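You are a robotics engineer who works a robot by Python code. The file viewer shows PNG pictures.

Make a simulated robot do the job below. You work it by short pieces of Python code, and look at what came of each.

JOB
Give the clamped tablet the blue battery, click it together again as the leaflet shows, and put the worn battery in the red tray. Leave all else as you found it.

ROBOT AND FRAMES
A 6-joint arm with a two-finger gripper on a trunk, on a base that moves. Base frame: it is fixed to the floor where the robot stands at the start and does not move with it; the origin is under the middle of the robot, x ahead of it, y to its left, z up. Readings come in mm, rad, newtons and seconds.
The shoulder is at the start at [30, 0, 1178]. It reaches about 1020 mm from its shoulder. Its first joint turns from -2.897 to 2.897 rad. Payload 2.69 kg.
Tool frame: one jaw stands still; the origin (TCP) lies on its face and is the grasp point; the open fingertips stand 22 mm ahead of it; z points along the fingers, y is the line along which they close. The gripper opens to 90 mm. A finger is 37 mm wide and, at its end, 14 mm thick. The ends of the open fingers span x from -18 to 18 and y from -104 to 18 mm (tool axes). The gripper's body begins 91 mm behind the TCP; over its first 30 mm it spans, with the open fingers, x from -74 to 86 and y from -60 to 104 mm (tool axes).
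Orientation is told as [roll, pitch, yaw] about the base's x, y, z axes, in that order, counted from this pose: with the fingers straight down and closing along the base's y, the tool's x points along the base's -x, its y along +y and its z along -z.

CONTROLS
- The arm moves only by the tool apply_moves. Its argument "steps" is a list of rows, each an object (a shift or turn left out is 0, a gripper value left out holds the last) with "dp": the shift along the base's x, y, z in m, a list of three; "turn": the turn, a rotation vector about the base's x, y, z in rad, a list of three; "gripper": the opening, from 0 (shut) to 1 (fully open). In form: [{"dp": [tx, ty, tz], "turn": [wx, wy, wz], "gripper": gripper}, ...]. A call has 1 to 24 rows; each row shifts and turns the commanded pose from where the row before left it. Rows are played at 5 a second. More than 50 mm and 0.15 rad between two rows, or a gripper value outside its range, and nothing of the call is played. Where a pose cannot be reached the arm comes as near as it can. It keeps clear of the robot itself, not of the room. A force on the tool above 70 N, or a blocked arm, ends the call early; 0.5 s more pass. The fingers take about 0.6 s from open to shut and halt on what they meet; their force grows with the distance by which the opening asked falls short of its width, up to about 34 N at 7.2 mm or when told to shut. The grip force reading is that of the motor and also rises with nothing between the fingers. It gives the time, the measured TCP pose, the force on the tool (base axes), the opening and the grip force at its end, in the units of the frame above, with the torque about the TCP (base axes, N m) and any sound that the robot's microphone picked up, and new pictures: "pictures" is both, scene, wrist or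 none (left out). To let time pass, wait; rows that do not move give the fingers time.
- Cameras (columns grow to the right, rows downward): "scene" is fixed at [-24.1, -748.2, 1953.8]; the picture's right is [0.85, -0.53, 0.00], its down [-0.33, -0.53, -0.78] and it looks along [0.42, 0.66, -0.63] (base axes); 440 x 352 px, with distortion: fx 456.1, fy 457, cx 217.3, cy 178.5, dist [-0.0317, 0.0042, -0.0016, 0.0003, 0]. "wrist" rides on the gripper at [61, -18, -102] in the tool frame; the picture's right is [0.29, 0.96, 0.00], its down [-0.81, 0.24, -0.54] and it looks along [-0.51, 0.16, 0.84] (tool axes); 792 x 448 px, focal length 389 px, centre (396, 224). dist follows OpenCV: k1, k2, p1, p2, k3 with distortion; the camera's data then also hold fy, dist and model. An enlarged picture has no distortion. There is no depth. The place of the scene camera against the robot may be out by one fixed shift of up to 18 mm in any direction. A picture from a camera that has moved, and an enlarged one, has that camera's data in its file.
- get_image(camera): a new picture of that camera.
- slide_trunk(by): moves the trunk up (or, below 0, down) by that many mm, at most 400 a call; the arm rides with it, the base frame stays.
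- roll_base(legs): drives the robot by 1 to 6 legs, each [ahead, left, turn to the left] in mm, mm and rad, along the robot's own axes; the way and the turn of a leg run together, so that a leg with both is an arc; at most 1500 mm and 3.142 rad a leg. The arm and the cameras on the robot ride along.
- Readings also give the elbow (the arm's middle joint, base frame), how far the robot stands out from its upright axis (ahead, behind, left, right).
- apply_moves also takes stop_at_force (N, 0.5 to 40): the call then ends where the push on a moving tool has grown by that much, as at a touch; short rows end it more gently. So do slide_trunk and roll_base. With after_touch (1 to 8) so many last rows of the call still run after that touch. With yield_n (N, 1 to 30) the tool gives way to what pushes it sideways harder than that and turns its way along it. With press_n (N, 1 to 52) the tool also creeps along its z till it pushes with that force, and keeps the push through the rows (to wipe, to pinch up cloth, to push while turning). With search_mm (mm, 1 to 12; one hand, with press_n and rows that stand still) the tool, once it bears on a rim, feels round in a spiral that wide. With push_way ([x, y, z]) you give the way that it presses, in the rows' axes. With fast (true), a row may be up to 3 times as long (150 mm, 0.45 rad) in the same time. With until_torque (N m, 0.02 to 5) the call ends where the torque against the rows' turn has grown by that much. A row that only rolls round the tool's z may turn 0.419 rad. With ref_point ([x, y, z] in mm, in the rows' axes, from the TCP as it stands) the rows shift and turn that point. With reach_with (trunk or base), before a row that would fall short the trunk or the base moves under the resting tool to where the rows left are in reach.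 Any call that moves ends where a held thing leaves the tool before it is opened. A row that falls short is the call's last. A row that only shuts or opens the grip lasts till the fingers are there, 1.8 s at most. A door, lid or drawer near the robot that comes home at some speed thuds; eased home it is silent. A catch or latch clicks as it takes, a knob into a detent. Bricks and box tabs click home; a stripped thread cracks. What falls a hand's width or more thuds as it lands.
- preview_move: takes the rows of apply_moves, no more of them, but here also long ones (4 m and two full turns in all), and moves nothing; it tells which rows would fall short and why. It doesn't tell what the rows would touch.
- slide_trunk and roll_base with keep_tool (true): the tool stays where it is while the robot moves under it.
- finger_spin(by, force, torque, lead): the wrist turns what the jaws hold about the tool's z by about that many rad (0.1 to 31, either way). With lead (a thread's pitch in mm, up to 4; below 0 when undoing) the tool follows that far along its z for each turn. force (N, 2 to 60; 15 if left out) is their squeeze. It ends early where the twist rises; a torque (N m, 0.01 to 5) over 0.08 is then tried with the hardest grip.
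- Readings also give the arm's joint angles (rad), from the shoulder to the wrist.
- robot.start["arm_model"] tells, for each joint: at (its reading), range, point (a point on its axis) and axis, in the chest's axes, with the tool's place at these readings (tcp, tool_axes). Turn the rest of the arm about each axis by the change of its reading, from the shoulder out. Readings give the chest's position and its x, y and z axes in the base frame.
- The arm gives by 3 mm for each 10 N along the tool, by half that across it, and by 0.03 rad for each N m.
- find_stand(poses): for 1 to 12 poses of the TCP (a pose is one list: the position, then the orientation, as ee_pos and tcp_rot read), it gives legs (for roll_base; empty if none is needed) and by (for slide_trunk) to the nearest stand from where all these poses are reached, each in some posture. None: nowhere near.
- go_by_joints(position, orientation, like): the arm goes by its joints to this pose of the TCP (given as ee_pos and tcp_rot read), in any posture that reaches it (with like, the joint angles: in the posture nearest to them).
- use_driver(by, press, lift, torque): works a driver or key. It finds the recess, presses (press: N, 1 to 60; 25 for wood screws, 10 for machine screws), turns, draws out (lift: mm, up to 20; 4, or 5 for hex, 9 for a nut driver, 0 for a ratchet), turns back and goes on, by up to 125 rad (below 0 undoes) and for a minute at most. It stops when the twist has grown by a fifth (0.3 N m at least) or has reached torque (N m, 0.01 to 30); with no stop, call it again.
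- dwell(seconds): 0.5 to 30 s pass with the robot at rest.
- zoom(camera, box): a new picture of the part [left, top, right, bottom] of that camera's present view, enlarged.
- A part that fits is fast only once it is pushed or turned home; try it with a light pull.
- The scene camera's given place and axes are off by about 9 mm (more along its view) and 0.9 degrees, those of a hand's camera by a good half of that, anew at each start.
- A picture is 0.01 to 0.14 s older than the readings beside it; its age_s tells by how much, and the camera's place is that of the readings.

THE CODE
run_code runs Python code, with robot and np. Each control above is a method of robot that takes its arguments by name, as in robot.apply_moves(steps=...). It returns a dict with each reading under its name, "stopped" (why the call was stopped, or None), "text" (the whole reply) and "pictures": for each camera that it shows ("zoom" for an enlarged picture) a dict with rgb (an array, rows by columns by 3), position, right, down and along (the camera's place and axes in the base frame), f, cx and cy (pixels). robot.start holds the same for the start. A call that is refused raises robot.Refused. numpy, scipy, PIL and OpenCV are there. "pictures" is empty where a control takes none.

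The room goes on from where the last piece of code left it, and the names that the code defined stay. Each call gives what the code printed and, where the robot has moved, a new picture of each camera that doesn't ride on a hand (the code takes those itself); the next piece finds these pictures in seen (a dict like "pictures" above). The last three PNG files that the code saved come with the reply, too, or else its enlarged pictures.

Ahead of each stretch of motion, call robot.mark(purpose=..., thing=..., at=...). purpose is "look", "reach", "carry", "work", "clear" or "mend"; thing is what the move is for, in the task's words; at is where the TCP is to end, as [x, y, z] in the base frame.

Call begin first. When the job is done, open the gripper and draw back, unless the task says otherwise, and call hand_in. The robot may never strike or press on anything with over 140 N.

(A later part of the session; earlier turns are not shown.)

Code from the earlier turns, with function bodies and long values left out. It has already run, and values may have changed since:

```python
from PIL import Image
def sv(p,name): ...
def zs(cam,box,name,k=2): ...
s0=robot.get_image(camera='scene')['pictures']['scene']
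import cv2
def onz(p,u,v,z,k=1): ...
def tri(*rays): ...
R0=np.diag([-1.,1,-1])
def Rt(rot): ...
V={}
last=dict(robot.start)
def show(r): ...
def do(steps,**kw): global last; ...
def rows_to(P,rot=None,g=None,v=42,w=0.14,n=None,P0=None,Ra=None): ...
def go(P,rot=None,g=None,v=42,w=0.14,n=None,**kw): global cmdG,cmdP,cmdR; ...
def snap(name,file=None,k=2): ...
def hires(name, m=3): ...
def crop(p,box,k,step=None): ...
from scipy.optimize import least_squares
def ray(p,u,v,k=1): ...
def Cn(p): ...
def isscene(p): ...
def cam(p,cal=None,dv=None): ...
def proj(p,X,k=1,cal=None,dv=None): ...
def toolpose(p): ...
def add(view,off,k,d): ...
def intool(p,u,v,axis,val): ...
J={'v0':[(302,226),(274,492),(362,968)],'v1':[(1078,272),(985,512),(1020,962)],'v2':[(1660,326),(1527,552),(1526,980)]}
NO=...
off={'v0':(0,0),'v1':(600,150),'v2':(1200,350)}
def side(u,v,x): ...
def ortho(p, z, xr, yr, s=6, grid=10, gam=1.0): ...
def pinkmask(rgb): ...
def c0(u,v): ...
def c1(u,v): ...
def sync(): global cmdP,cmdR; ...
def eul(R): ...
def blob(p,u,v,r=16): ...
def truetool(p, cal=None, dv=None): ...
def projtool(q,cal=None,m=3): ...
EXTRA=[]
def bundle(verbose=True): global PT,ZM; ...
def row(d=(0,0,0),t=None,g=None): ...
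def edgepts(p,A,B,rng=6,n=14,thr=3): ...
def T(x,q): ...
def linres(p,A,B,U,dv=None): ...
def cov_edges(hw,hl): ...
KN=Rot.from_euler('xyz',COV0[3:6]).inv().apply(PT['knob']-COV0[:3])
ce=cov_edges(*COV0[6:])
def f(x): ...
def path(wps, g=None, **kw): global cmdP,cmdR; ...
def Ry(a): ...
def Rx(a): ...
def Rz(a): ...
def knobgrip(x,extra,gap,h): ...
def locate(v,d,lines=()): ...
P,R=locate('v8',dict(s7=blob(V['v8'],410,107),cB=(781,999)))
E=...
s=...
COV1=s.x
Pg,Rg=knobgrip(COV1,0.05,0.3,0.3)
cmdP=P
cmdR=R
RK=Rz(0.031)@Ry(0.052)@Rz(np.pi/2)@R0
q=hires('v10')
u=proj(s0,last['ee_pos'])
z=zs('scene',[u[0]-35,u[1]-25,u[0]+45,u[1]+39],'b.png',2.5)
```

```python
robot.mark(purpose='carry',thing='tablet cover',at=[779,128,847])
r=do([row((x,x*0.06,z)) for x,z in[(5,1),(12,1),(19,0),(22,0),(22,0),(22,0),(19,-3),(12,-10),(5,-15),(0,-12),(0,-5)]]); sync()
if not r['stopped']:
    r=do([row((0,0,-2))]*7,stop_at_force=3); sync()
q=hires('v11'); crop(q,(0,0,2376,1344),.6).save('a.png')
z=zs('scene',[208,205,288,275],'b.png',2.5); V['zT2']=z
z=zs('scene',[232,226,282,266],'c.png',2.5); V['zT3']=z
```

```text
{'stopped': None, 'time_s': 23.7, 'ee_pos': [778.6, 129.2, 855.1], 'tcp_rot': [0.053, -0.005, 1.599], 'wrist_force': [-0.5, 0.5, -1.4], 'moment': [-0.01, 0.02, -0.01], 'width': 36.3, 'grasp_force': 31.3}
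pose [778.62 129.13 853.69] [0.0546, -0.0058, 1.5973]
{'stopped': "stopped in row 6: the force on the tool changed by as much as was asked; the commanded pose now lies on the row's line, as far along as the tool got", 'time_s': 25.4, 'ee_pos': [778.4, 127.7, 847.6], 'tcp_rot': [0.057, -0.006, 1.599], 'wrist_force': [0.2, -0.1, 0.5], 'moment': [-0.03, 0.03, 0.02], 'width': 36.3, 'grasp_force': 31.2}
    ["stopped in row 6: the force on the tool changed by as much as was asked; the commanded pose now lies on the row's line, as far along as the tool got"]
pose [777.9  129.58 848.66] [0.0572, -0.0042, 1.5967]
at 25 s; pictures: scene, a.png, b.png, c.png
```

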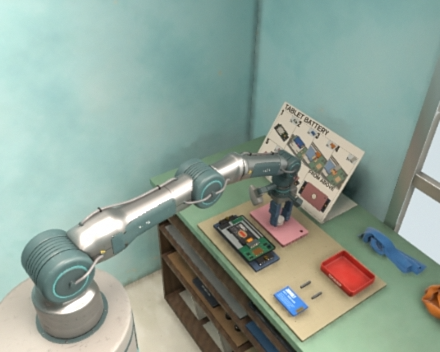

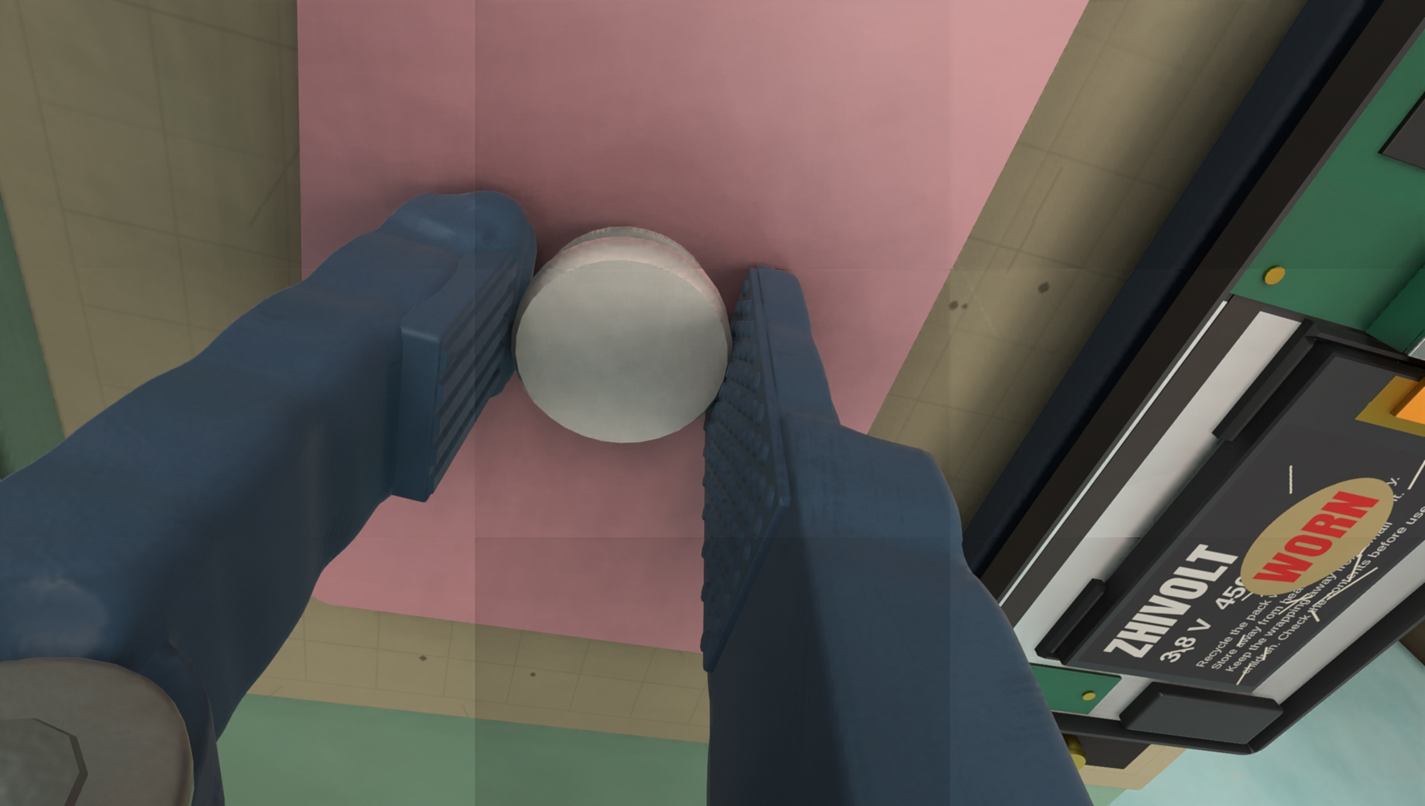

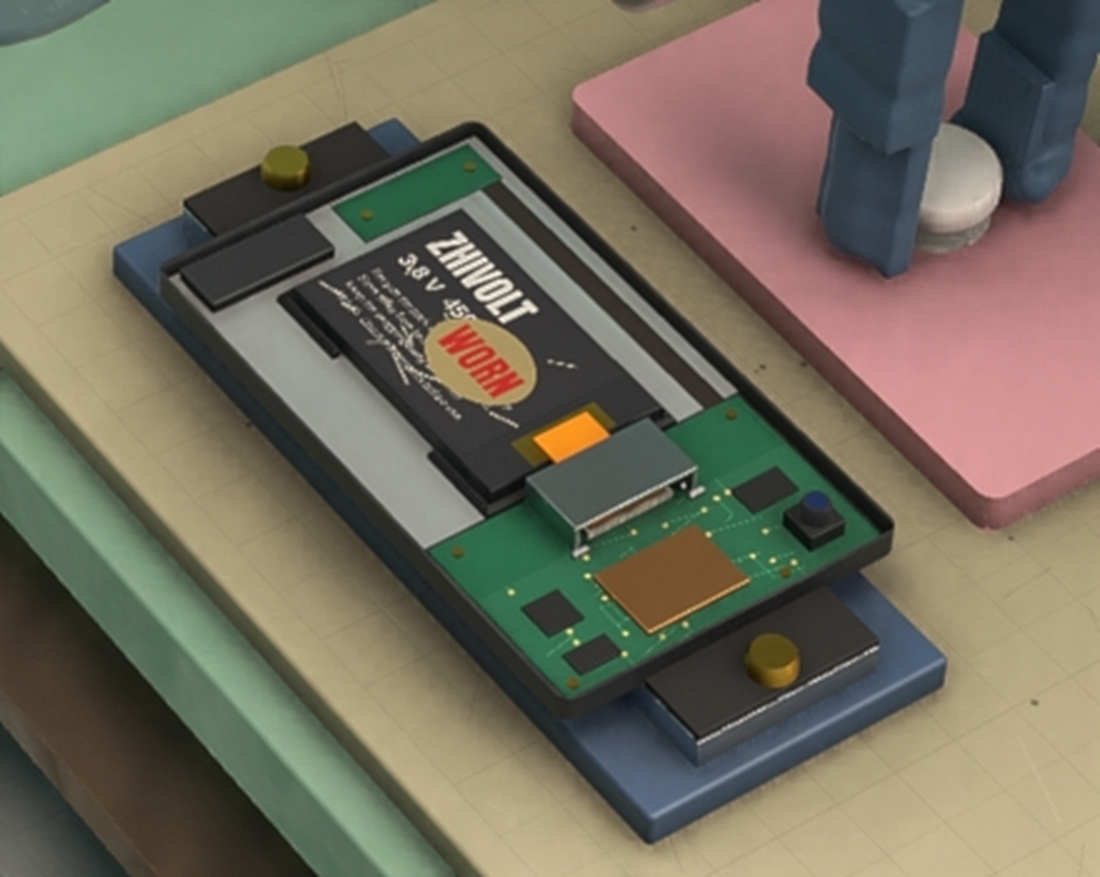

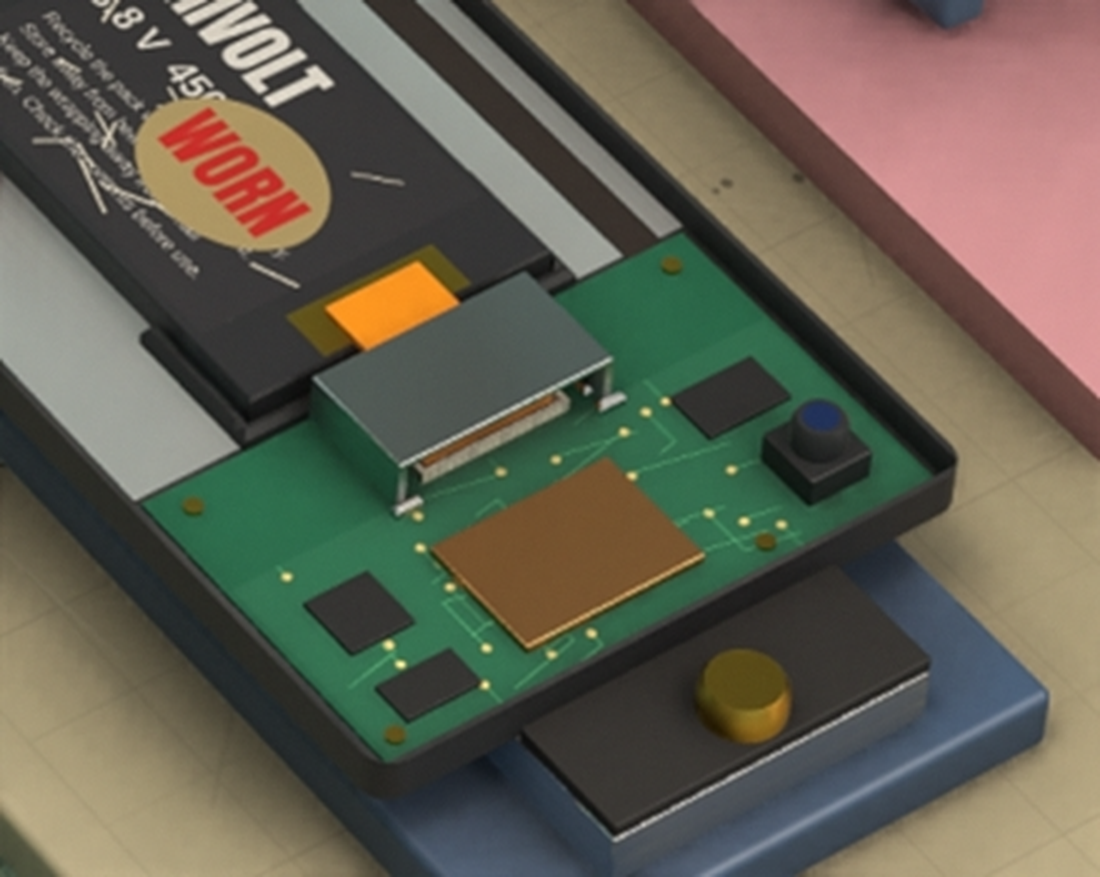

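```python
for u in[(313,377),(526,271),(612,358),(402,466)]: print(onz(V['zT3'],*u,848,2.5))
robot.mark(purpose='clear',thing='tablet cover',at=[772,126,900])
r=do([row((0,0,-0.5),g=44),row((-1.5,0,1),g=50),row((0,0,20),g=54),row((-5,-2,28))])
robot.mark(purpose='reach',thing='metal shield over the plug',at=[622,76,863]); sync()
r=path([([735,108,915],None,1),([655,76,920],None,2),([622,68,905],None,1)])
q=hires('v12'); crop(q,(400,0,1700,900),1.2).save('a.png')
```

```text
[624.33  86.75 848.  ]
[665.09  88.04 848.  ]
[665.61  66.3  848.  ]
[625.36  64.7  848.  ]
{'stopped': None, 'time_s': 27.5, 'ee_pos': [771.6, 127.1, 896.8], 'tcp_rot': [0.053, -0.006, 1.597], 'wrist_force': [-0.1, -0.9, 0.5], 'moment': [-0.02, 0.05, 0.03], 'width': 54.5, 'grasp_force': 0.1}
pose [771.07 127.47 896.54] [0.0541, -0.0067, 1.5957]
{'stopped': None, 'time_s': 29.4, 'ee_pos': [624.0, 64.9, 903.8], 'tcp_rot': [0.054, -0.007, 1.596], 'wrist_force': [0.0, 0.7, -0.3], 'moment': [-0.01, 0.0, 0.0], 'width': 54.5, 'grasp_force': 0.0}
pose [623.24  64.34 903.79] [0.0554, -0.0054, 1.5955]
at 29 s; pictures: scene, a.png
```

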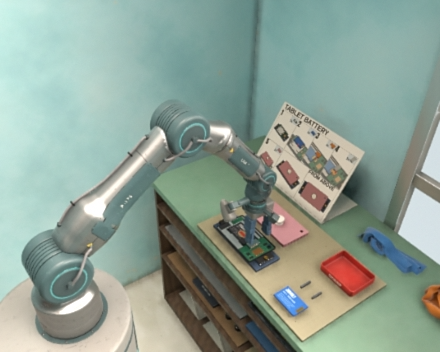

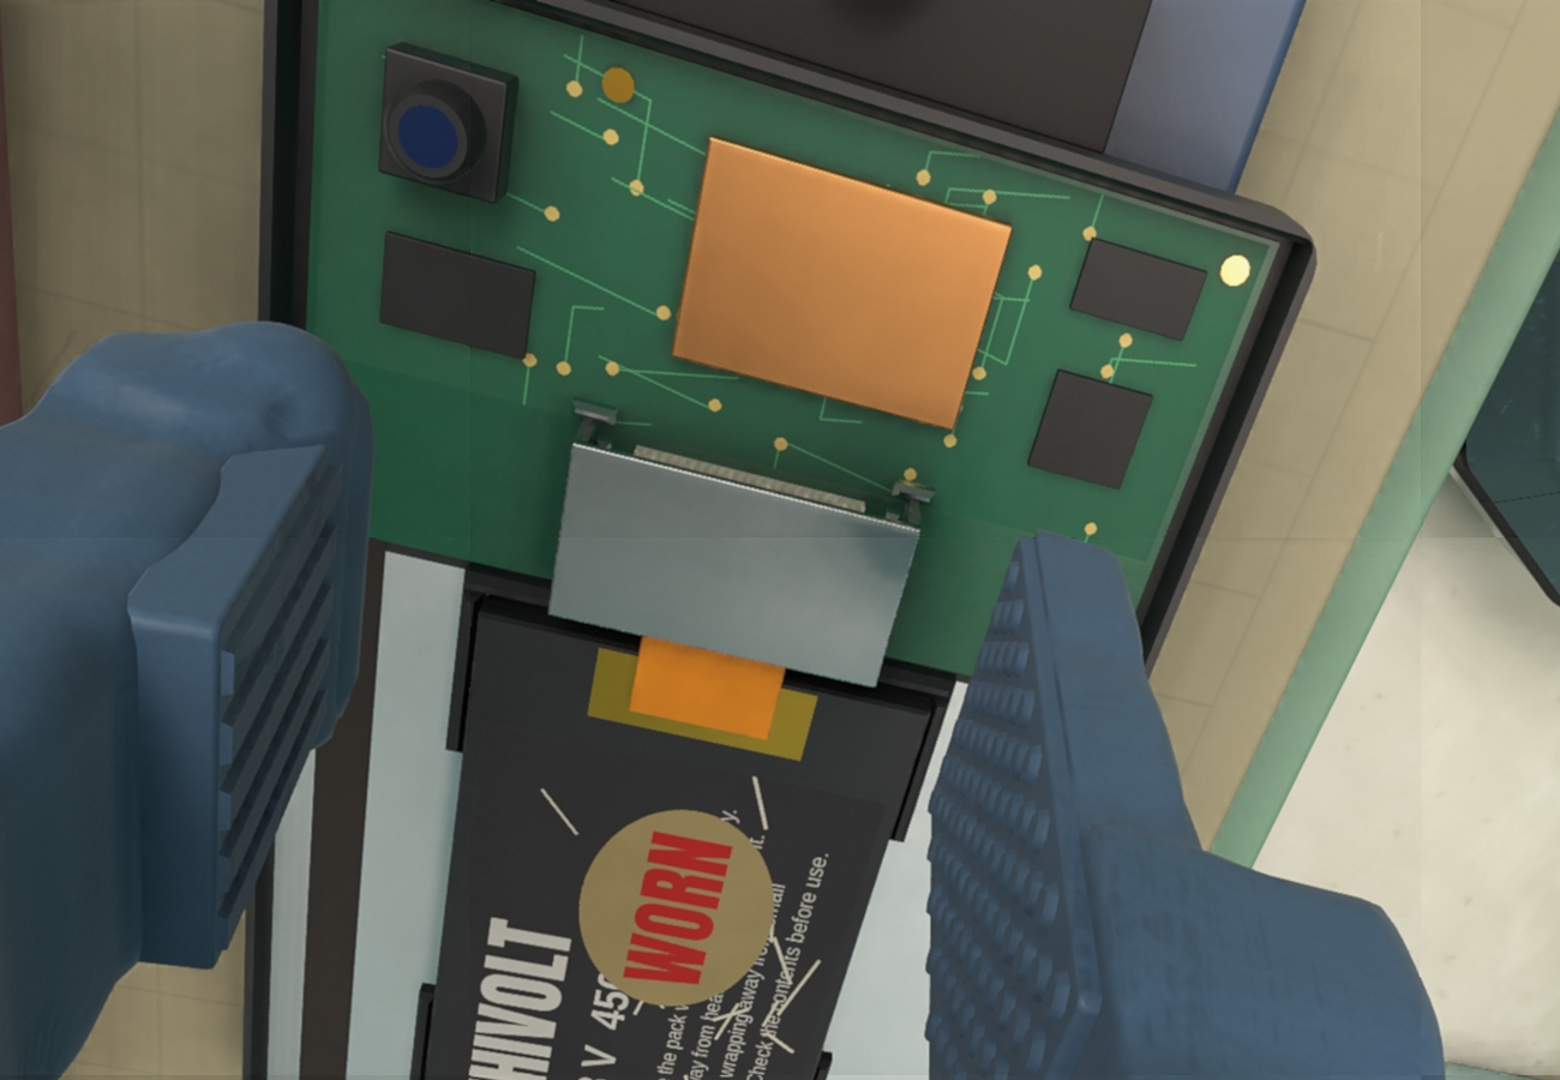

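```python
pairs=dict(p1=((574,89),(781,524)),p2=((611,136),(744,521)),p3=((636,187),(709,513)),p4=((552,213),(731,469)),p5=((663,313),(632,476)),p6=((530,360),(665,401)),p7=((563,368),(646,412)),p8=((612,368),(624,432)),p9=((714,405),(556,459)),p10=((781,444),(501,472)),p11=((910,474),(418,516)),p12=((950,441),(420,548)),p13=((979,373),(450,587)),p14=((1035,272),(486,648)),p15=((923,177),(591,633)),p16=((989,196),(552,654)),p17=((1089,233),(485,685)),p18=((1125,340),(400,664)),p19=((1107,371),(389,645)),p20=((1091,528),(287,577)),
hA=((573,443),(612,358)),hB=((919,529),(402,464)),hC=((876,687),(313,377)),hD=((549,612),(526,271)),tA=((630,710),(419,260)),tB=((768,740),(325,308)),gA=((588,715),(432,245)),gB=((800,761),(287,317)),bA=((478,611),(553,256)),bB=((928,712),(245,408)),lens=((428,137),(820,415)))
def ydot(p,u,v,r):
    u=int(u);v=int(v); H,W=p['rgb'].shape[:2]
    if not(r<=u<W-r and r<=v<H-r): return None
    a=p['rgb'][v-r:v+r+1,u-r:u+r+1,0].astype(float)
    if a.max()-np.median(a)<50: return None
    w=np.clip(a-(a.max()+np.median(a))/2,0,None); yy,xx=np.mgrid[v-r:v+r+1,u-r:u+r+1]; return ((w*xx).sum()/w.sum()+.5,(w*yy).sum()/w.sum()+.5)
for n,(a,b) in pairs.items():
    a=(400+a[0]/1.2,a[1]/1.2); b=(b[0]/2.5,b[1]/2.5)
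    if n[0]=='p': a=ydot(V['v12'],*a,10); b=ydot(V['zT3'],*b,3)
    add('v12',(0,0),1,{n:a}); add('zT3',(0,0),1,{n:b})
add('v11',(0,0),1,dict(s8=blob(V['v11'],953/.6,305/.6,11),s2=blob(V['v11'],533/.6,674/.6,10),s3=blob(V['v11'],423/.6,658/.6,10)))
add('v11',(0,0),.6,dict(m1=(1274,275),gA=(1355,418),bA=(1335,354),bD=(1066,664),bC=(1252,692),m2=(1088,696)))
add('zT3',(0,0),2.5,dict(m1=(671,264))); add('zT2',(0,0),2.5,dict(bD=(463,211),bC=(301,287),m2=(367,214)))
EXTRA[:]=[lambda pt,zm:[(pt['p%d'%i][2]-pt['p1'][2])/.15 for i in range(2,21)]+[(pt[n][2]-pt['hA'][2])/.1 for n in('hB','hC','hD')]+[(pt[n][2]-pt['gA'][2])/.2 for n in('gB','bA','bB','bC','bD')]]
bundle()
P,R=truetool(V['v12']); print(P,eul(R))
```

```text
cost 41.8 w [-1.9   1.49  0.97] [ 1.78 -1.47  5.19] sd [0.5  0.41 1.1 ] [1.58 1.64 1.92] s [-2.77 -4.25  1.68] [  4.79   4.43 -15.64] zm.. [811.95  14.36 -45.05   1.36] 0.9239162179077754
bA [673.36  92.79 844.46] [('v12', [-0.0, 1.2]), ('zT3', [-0.6, -1.7]), ('v11', [0.3, -2.0])]
bB [615.3  90.7 844.3] [('v12', [1.9, 0.4]), ('zT3', [1.5, -1.6])]
bC [613.76 181.05 844.71] [('v11', [-0.3, -0.6]), ('zT2', [-0.6, 0.1])]
bD [669.93 183.4  844.49] [('v11', [0.2, -0.0]), ('zT2', [0.2, -0.6])]
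brass [639.5  227.71 842.27] [('v0', [0.1, -0.3]), ('v1', [-0.4, 0.5]), ('v2', [0.2, 0.6]), ('zG2', [0.3, 0.7])]
cA [609.41 234.23 835.99] [('v0', [-0.7, 0.7]), ('v1', [0.1, 0.5]), ('v2', [-0.3, -0.0]), ('zG2', [-0.4, -0.7]), ('v3', [-0.5, -0.5]), ('v4', [0.8, -0.3]), ('v5', [0.3, 0.1])]
cB [669.14 236.56 836.04] [('v0', [-0.3, -0.4]), ('v1', [0.8, -0.3]), ('v2', [-0.5, -0.1]), ('zG2', [-0.1, 0.2]), ('v3', [0.5, 0.5]), ('v4', [-0.3, -0.3]), ('v5', [-0.5, -0.1])]
gA [657.98 103.24 844.56] [('v12', [-0.3, -0.9]), ('zT3', [-0.4, 0.6]), ('v11', [-0.3, 0.5])]
gB [629.99 102.4  844.66] [('v12', [-0.8, -0.7]), ('zT3', [-0.9, 0.2])]
hA [665.4   66.31 849.17] [('v12', [0.4, 0.3]), ('zT3', [0.5, -0.1])]
hB [625.19  64.87 849.17] [('v12', [-0.2, 0.2]), ('zT3', [0.0, 0.4])]
hC [624.02  86.55 849.16] [('v12', [0.1, 0.2]), ('zT3', [0.1, 0.0])]
hD [664.62  87.83 849.17] [('v12', [-0.0, 0.3]), ('zT3', [0.2, 0.2])]
knob [643.75 117.13 867.97] [('v0', [-0.0, -0.3]), ('v2', [-0.1, -0.8]), ('zG2', [1.2, 1.4]), ('v3', [0.2, 0.3]), ('v4', [-0.2, 0.9]), ('v5', [-0.0, 0.3])]
lens [683.96  39.02 851.3 ] [('v0', [-0.3, -0.4]), ('zT', [-0.1, 0.2]), ('v12', [-0.1, 0.3]), ('zT3', [0.3, -0.0])]
m1 [690.7   84.53 839.66] [('v11', [0.0, 0.3]), ('zT3', [0.3, 0.3])]
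m2 [648.81 199.87 839.21] [('v11', [-0.1, 0.3]), ('zT2', [0.1, 0.4])]
p1 [672.75  32.35 839.61] [('v12', [-0.1, -0.1]), ('zT3', [-0.1, -0.0])]
p10 [642.8  62.9 839.6] [('v12', [0.0, -0.1]), ('zT3', [-0.0, -0.1])]
p11 [626.81  62.05 839.61] [('v12', [-0.1, -0.2]), ('zT3', [-0.1, -0.0])]
p12 [623.43  56.64 839.61] [('v12', [-0.1, -0.1]), ('zT3', [-0.1, -0.0])]
p13 [623.12  47.82 839.56] [('v12', [0.7, 0.6]), ('zT3', [0.9, -0.2])]
p14 [620.31  35.21 839.62] [('v12', [-0.1, -0.0]), ('zT3', [-0.1, 0.1])]
p15 [635.39  29.51 839.61] [('v12', [-0.1, -0.2]), ('zT3', [-0.2, -0.0])]
p16 [627.85  29.19 839.61] [('v12', [-0.1, -0.2]), ('zT3', [-0.2, -0.0])]
p17 [615.91  29.41 839.62] [('v12', [-0.1, -0.1]), ('zT3', [-0.2, 0.0])]
p18 [607.53  39.18 839.61] [('v12', [-0.1, -0.2]), ('zT3', [-0.2, -0.0])]
p19 [608.25  43.18 839.61] [('v12', [-0.1, -0.1]), ('zT3', [-0.1, -0.0])]
p2 [668.29  35.74 839.61] [('v12', [-0.1, -0.1]), ('zT3', [-0.1, 0.0])]
p20 [602.93  62.18 839.6 ] [('v12', [0.0, -0.0]), ('zT3', [0.0, -0.0])]
p3 [664.75  39.8  839.61] [('v12', [-0.1, -0.0]), ('zT3', [-0.1, 0.1])]
p4 [672.94  45.22 839.61] [('v12', [-0.1, -0.1]), ('zT3', [-0.1, -0.0])]
p5 [659.3   51.99 839.6 ] [('v12', [0.0, -0.1]), ('zT3', [-0.0, -0.1])]
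p6 [672.72  61.78 839.61] [('v12', [-0.1, -0.1]), ('zT3', [-0.2, 0.0])]
p7 [668.94  61.53 839.61] [('v12', [-0.0, -0.1]), ('zT3', [-0.1, -0.1])]
p8 [663.61  59.9  839.61] [('v12', [0.0, 0.0]), ('zT3', [0.0, 0.0])]
p9 [651.38  60.62 839.61] [('v12', [-0.1, -0.1]), ('zT3', [-0.2, -0.0])]
s1 [591.59 170.68 812.02] [('v0', [0.7, -0.5]), ('v1', [-0.2, 0.2]), ('zG2', [0.2, 0.4])]
s2 [791.75 264.65 811.94] [('v0', [0.4, -0.0]), ('v1', [-0.3, -0.2]), ('v11', [0.1, 0.1])]
s3 [824.36 264.51 811.95] [('v0', [0.2, 0.6]), ('v1', [0.0, -0.2]), ('v11', [0.1, -0.1])]
s4 [804.92 123.59 812.03] [('v2', [0.5, -0.1]), ('zG2', [0.4, 0.2]), ('v0', [1.0, 0.2]), ('v7', [-0.1, -0.0])]
s7 [737.27 110.27 811.93] [('v2', [0.1, 0.8]), ('zG2', [0.4, 0.1]), ('v3', [-0.4, -0.2]), ('v4', [0.1, -0.2]), ('v5', [0.0, -0.2]), ('v7', [0.4, 0.2]), ('v6', [-0.0, 0.1])]
s8 [726.7  115.23 811.88] [('v3', [-0.3, -0.2]), ('v2', [-0.2, -0.3]), ('v4', [0.2, -0.1]), ('v5', [0.1, -0.3]), ('v7', [0.2, 0.2]), ('v6', [-0.1, 0.0]), ('v11', [0.0, 0.7])]
sfar [904.   295.27 811.88] [('v0', [-1.0, 1.3]), ('v1', [0.2, -0.5]), ('zG2', [-0.3, -0.4])]
sgrid [559.52 273.03 811.95] [('v0', [-0.3, -1.0]), ('v1', [-0.3, 0.7])]
tA [652.82  99.36 847.65] [('v12', [-0.0, 0.3]), ('zT3', [0.2, 0.2])]
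tB [634.95  99.03 847.13] [('v12', [0.0, -0.1]), ('zT3', [-0.0, -0.0])]
[623.27  64.33 904.18] [0.0551, -0.0055, 1.5963]
at 29 s; pictures: none, as the robot has not moved
```

```python
import matplotlib
```

```text
Traceback (most recent call last):
  File "code32", line 2, in <module>
    import matplotlib
ModuleNotFoundError: No module named 'matplotlib'
at 29 s; pictures: none, as the robot has not moved
```

```python
HY,HZ=-45.,-83.
def jang(w): return np.arcsin((w-1.3-45)/94.6)-np.arcsin((41-1.3-45)/94.6)
def tojaw(yz,w):
    a=jang(w); d=np.array(yz)-[HY,HZ]; return np.array([d[0]*np.cos(a)+d[1]*np.sin(a),-d[0]*np.sin(a)+d[1]*np.cos(a)])+[HY,HZ]
def fromjaw(yz,w):
    a=-jang(w); d=np.array(yz)-[HY,HZ]; return np.array([d[0]*np.cos(a)+d[1]*np.sin(a),-d[0]*np.sin(a)+d[1]*np.cos(a)])+[HY,HZ]
for n,w in(('v0',90.3),('v1',72.1),('v2',56)):
    cv=lambda u:((u[0]-off[n][0])/1.5+off[n][1],u[1]/1.5+150); a,b,c=[cv(u) for u in J[n]]
    print(n,tojaw(intool(V[n],*a,0,13.2)[1:],w),tojaw(intool(V[n],*b,0,13.2)[1:],w),tojaw(intool(V[n],*c,0,-13.2)[1:],w),'lip',tojaw(intool(V[n],*cv(NO[n][-2]),0,11)[1:],w),tojaw(intool(V[n],*cv(NO[n][-1]),0,-11)[1:],w))
img=np.full((800,800,3),255,np.uint8); tp=lambda q:(int((q[0]+70)*20),int((q[1]+12)*20))
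for y in range(-70,-30,5): cv2.line(img,tp((y,-12)),tp((y,28)),(220,220,220)); cv2.putText(img,str(y),tp((y,-11)),0,.5,(0,0,0))
for z in range(-10,28,5): cv2.line(img,tp((-70,z)),tp((-30,z)),(220,220,220)); cv2.putText(img,str(z),tp((-70,z)),0,.5,(0,0,0))
def tang(sv_,wv,w,u,k,col):
    P,R=truetool(V[wv]); o,d=ray(V[sv_],*u,k); o=R.T@(o-P); d=R.T@d
    a=o+d*(-20-o[2])/d[2]; b=o+d*(40-o[2])/d[2]; cv2.line(img,tp(tojaw(a[1:],w)),tp(tojaw(b[1:],w)),col,1,cv2.LINE_AA)
tang('zG2','v2',56,(667,474),2.5,(255,0,0)); tang('zG3','v3',50,(652,425),2.5,(255,0,0))
tang('v2','v2',56,(689,460),1,(0,0,255)); tang('v0','v0',90.3,(380/1.5,390/1.5+150),1,(0,0,255)); tang('v4','v4',45.8,(790,490),1,(0,0,255))
P,R=truetool(V['v1'])
for x,col in((11,(0,160,0)),(14,(0,220,220))):
    pts=[tp(tojaw(side(*u,x)[1:],72.1)) for u in[(755,716),(760,738),(775,753),(795,759),(815,752),(828,739),(848,728)]]; cv2.polylines(img,[np.array(pts)],False,col,1)
print(side(398,733,14.3))
Image.fromarray(img).save('a.png')
P,R=truetool(V['v12']); u=proj(s0,P+R@[0,-30,5]); z=zs('scene',[u[0]-18,u[1]-14,u[0]+18,u[1]+14],'b.png',2.5); V['z12']=z
```

```text
v0 [-42.76   2.53] [-42.49 -27.  ] [-42.31 -26.98] lip [-41.03  11.15] [-40.85   8.49]
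v1 [-42.54   3.08] [-42.41 -26.55] [-42.08 -27.01] lip [-40.87  13.48] [-40.5   10.72]
v2 [-42.45   2.98] [-42.28 -26.79] [-41.97 -27.  ] lip [-40.53  11.17] [-40.41  11.21]
[14.3   0.94 21.96]
at 29 s; pictures: a.png, b.png
```

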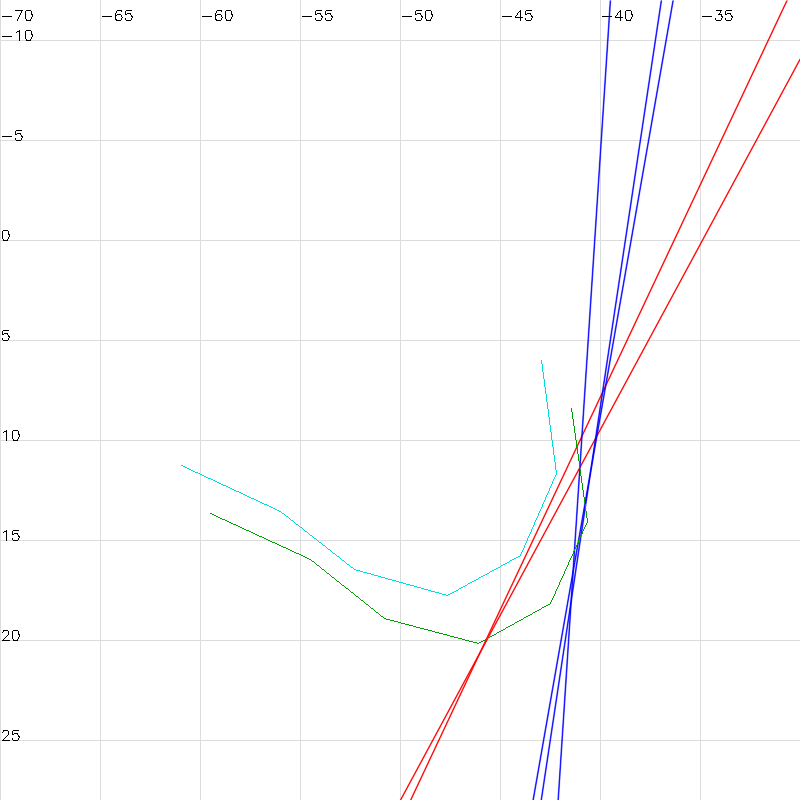

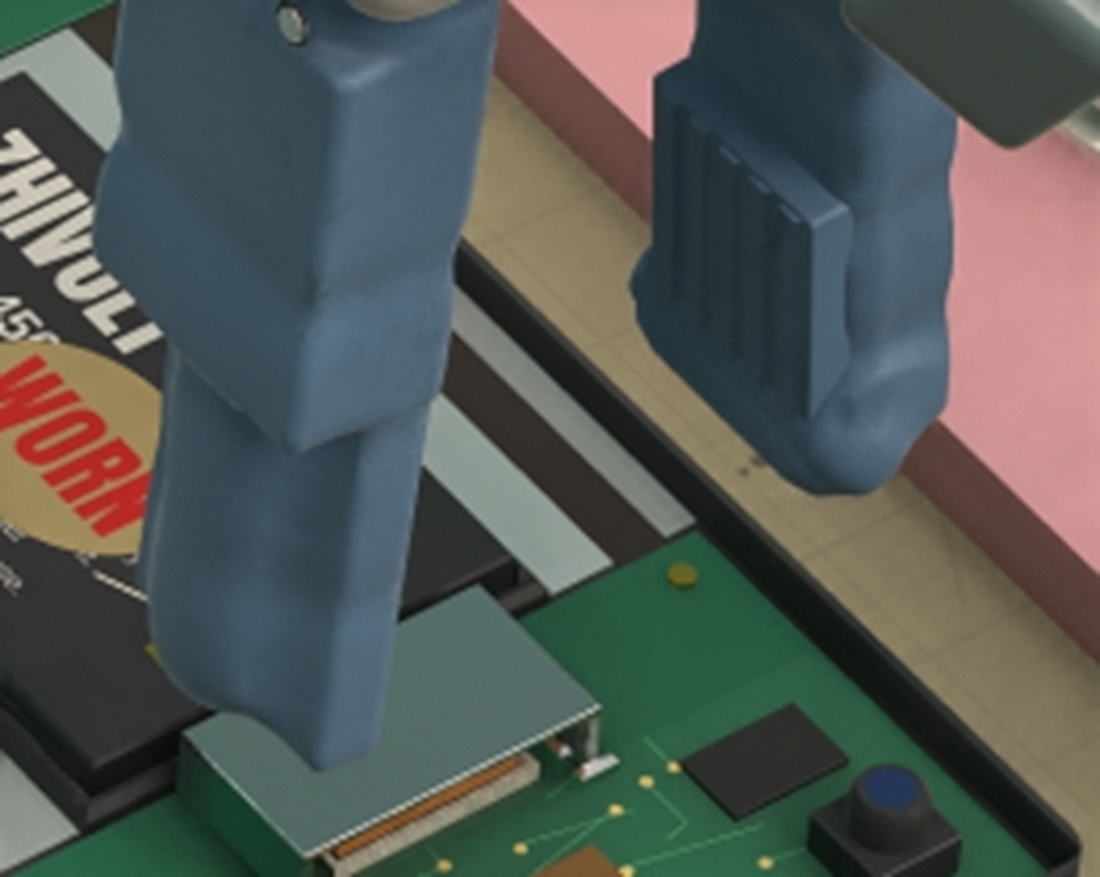

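```python
TY=0.033
def autoloc(v,extra={}):
    p=V[v]; p['dv']=np.zeros(6)
    for it,rr in enumerate((22,13)):
        d={}
        for i in range(1,21):
            if i==13: continue
            n='p%d'%i; u=proj(p,PT[n]); H,W=p['rgb'].shape[:2]
            if not(30<u[0]<W-30 and 30<u[1]<H-30): continue
            x0,y0=int(u[0])-30,int(u[1])-30; a=p['rgb'][y0:y0+60,x0:x0+60].astype(float)
            m=((a[...,0]>a[...,1]*0.95)&(a[...,0]>110)&(a[...,0]>a[...,2]*1.3)).astype('u1')
            k,lab,stt,cen=cv2.connectedComponentsWithStats(m)
            c=[cen[j]+[x0+.5,y0+.5] for j in range(1,k) if 50<stt[j,4]<450 and max(stt[j,2:4])<26 and stt[j,4]>0.62*max(stt[j,2:4])**2]
            c=[x for x in c if np.linalg.norm(x-u)<rr]
            if c: d[n]=min(c,key=lambda x:np.linalg.norm(x-u))
        d.update(extra)
        if not d: print('no dots'); return truetool(p)
        if it==0:
            import io,contextlib
            with contextlib.redirect_stdout(io.StringIO()): locate(v,d)
    print(len(d),'marks',end=' '); return locate(v,d)
def look(v,box=(400,0,1700,900),k=1.2,loc=True):
    global cmdP,cmdR
    q=hires(v); crop(q,box,k).save('a.png')
    if loc: cmdP,cmdR=autoloc(v)
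    return q
def slook(name=None,h=18,file='b.png'):
    u=proj(s0,cmdP+cmdR@[0,-22,18]); z=zs('scene',[u[0]-h*1.25,u[1]-h,u[0]+h*1.25,u[1]+h],file,2.5)
    if name: V[name]=z
def RT(t,yaw=None): return Rz(TY if yaw is None else yaw)@Ry(t)@Rz(np.pi/2)@R0
def tcp_for(tip,R): return np.array(tip,float)-R@[0,0,22]
cmdP,cmdR=autoloc('v12')
RS=RT(0.10)
r=path([(tcp_for([620.8,72,858],RS),RS,2,48),(tcp_for([620.8,72,851],RS),None,1)])
look('v13'); slook()
```

```text
18 marks v12 true [623.3   64.33 904.13] [0.0553, -0.0056, 1.5961] cost 0.7
{'stopped': None, 'time_s': 30.5, 'ee_pos': [623.0, 73.7, 873.0], 'tcp_rot': [0.094, 0.001, 1.605], 'wrist_force': [0.0, 0.9, 0.3], 'moment': [0.0, -0.03, 0.04], 'width': 48.3, 'grasp_force': 0.0}
pose [622.08  74.04 872.69] [0.0955, 0.0033, 1.6065]
17 marks v13 true [622.56  73.86 872.84] [0.0955, 0.0034, 1.6056] cost 1.0
at 30 s; pictures: scene, a.png, b.png
```

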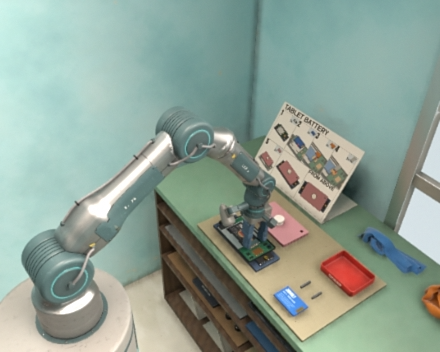

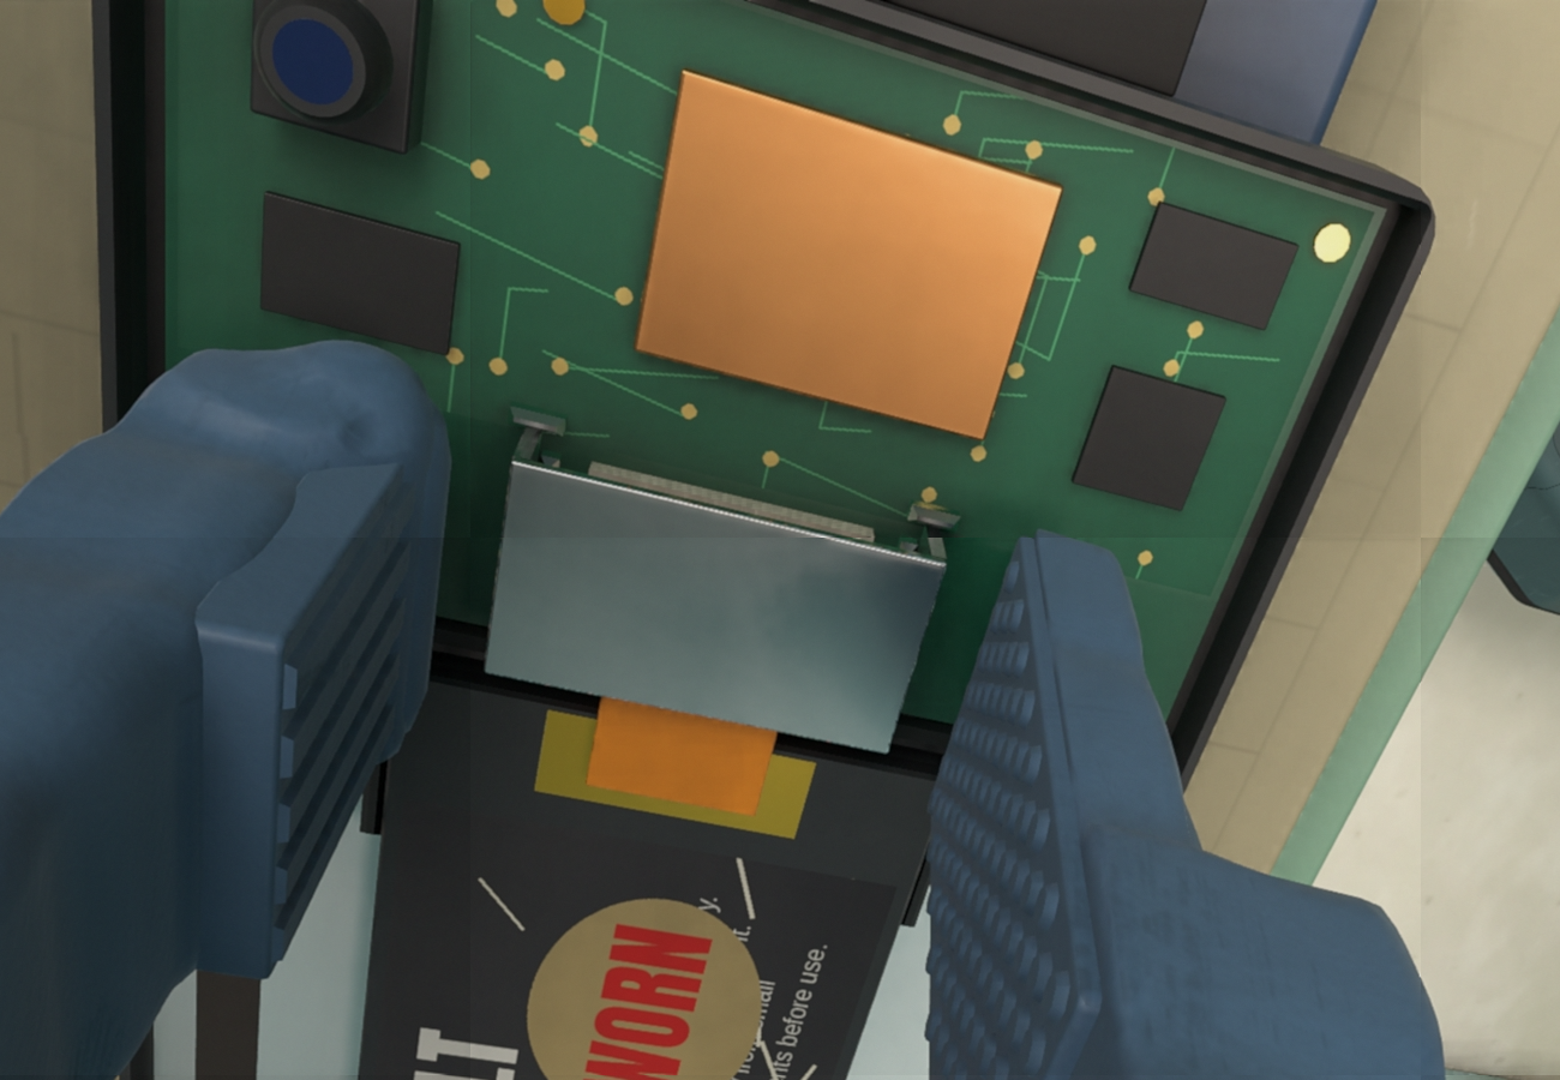

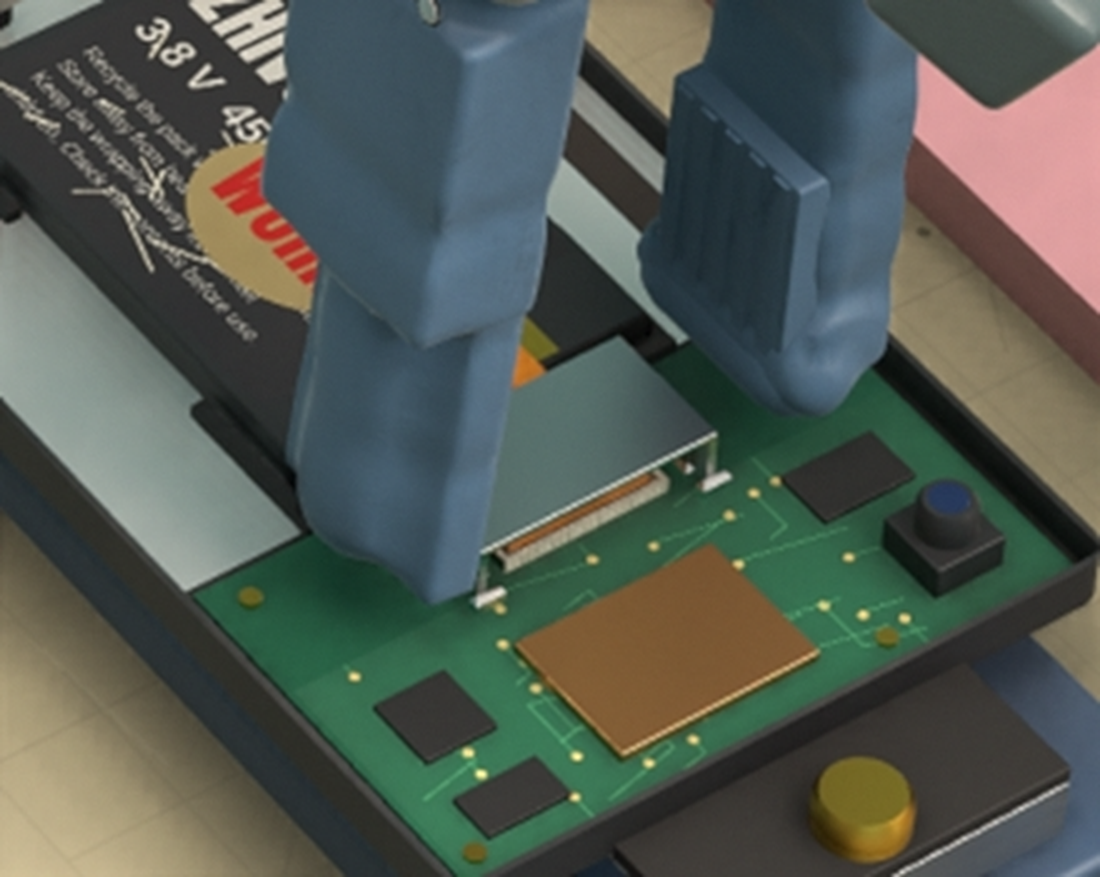

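```python
def wz(v,X,h,file,k=2):
    u=proj(V[v],X)/3; z=zs('wrist',[u[0]-h*1.768,u[1]-h,u[0]+h*1.768,u[1]+h],file,k); z['dv']=V[v]['dv']; return z
z13=wz('v13',[645,68,843],40,'a.png')
for n,a,b in[('L1',(511,407),(626,398)),('L2',(566,421),(600,410)),('R1',(910,506),(423,503)),('R2',(961,517),(395,516))]:
    print(n,*tri(ray(V['v13'],400+a[0]/1.2,a[1]/1.2),ray(V['zT3'],*b,2.5)))
for n,a in dict(hA=(512,461),hB=(945,564),hC=(887,752),hD=(484,672)).items(): print(n,onz(V['v13'],400+a[0]/1.2,a[1]/1.2,849.17),PT[n])
```

```text
L1 [667.11  64.41 841.14] [0.03, 0.03]
L2 [662.05  64.18 841.46] [0.0, 0.0]
R1 [628.49  63.28 840.54] [0.07, 0.07]
R2 [623.22  62.96 840.82] [0.06, 0.06]
hA [665.42  66.33 849.17] [665.4   66.31 849.17]
hB [625.1   64.89 849.17] [625.19  64.87 849.17]
hC [624.23  86.45 849.17] [624.02  86.55 849.16]
hD [664.62  88.09 849.17] [664.62  87.83 849.17]
at 30 s; pictures: a.png
```

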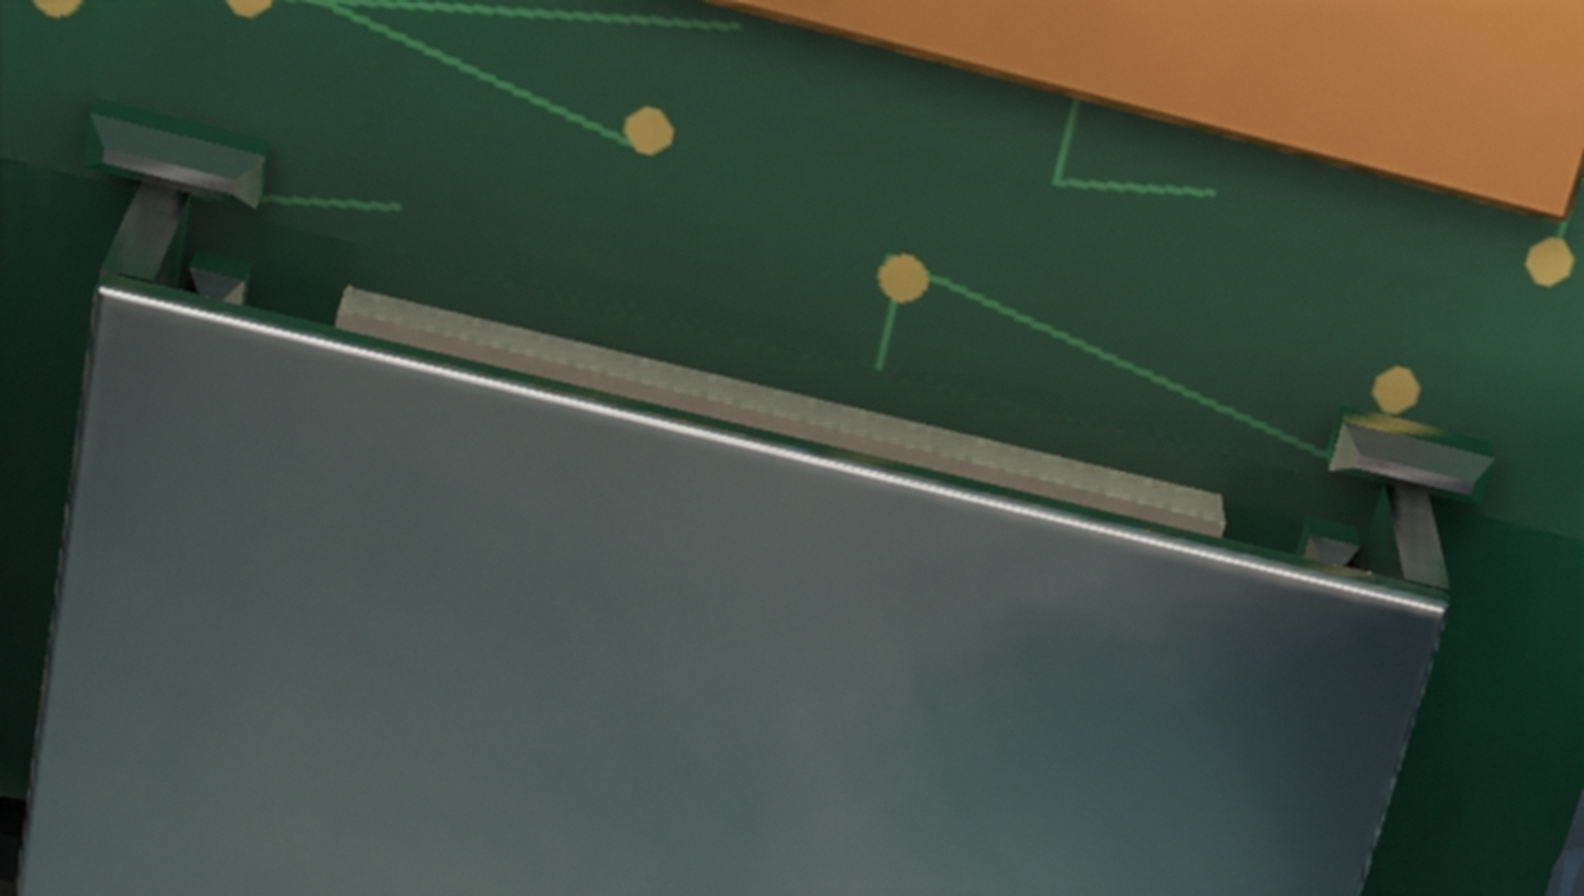

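```python
NC=np.array([-47.5,10.3]); NR=7.0
def nose(P,R,w): y,z=fromjaw(NC,w); return P+R@[0,y,z]
def tips(): print('tip',cmdP+cmdR@[0,0,22],'nose centre',nose(cmdP,cmdR,last['width']))
RS=RT(0.155)
r=path([(tcp_for([622.3,71.5,846],RS),RS,2,45.3)])
r=do([row((0,0,-1))]*6,stop_at_force=2); sync()
look('v14'); slook(); tips()
```

```text
{'stopped': None, 'time_s': 31.3, 'ee_pos': [626.4, 71.1, 867.1], 'tcp_rot': [0.155, -0.005, 1.606], 'wrist_force': [0.1, -0.2, 0.7], 'moment': [0.01, 0.06, 0.0], 'width': 44.9, 'grasp_force': 0.0}
pose [626.8   72.8  868.19] [0.1566, -0.0035, 1.6063]
{'stopped': "stopped in row 4: the force on the tool changed by as much as was asked; the commanded pose now lies on the row's line, as far along as the tool got", 'time_s': 32.7, 'ee_pos': [625.1, 70.6, 865.8], 'tcp_rot': [0.153, -0.005, 1.604], 'wrist_force': [0.3, -0.6, 0.6], 'moment': [-0.03, -0.06, -0.05], 'width': 45.8, 'grasp_force': 0.1}
    ["stopped in row 4: the force on the tool changed by as much as was asked; the commanded pose now lies on the row's line, as far along as the tool got"]
pose [625.58  72.04 865.58] [0.1545, -0.0028, 1.6036]
16 marks v14 true [625.92  72.04 865.75] [0.1544, -0.0029, 1.6033] cost 0.5
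tip [622.54  72.   844.01] nose centre [675.96  73.73 847.78]
at 33 s; pictures: scene, a.png, b.png
```

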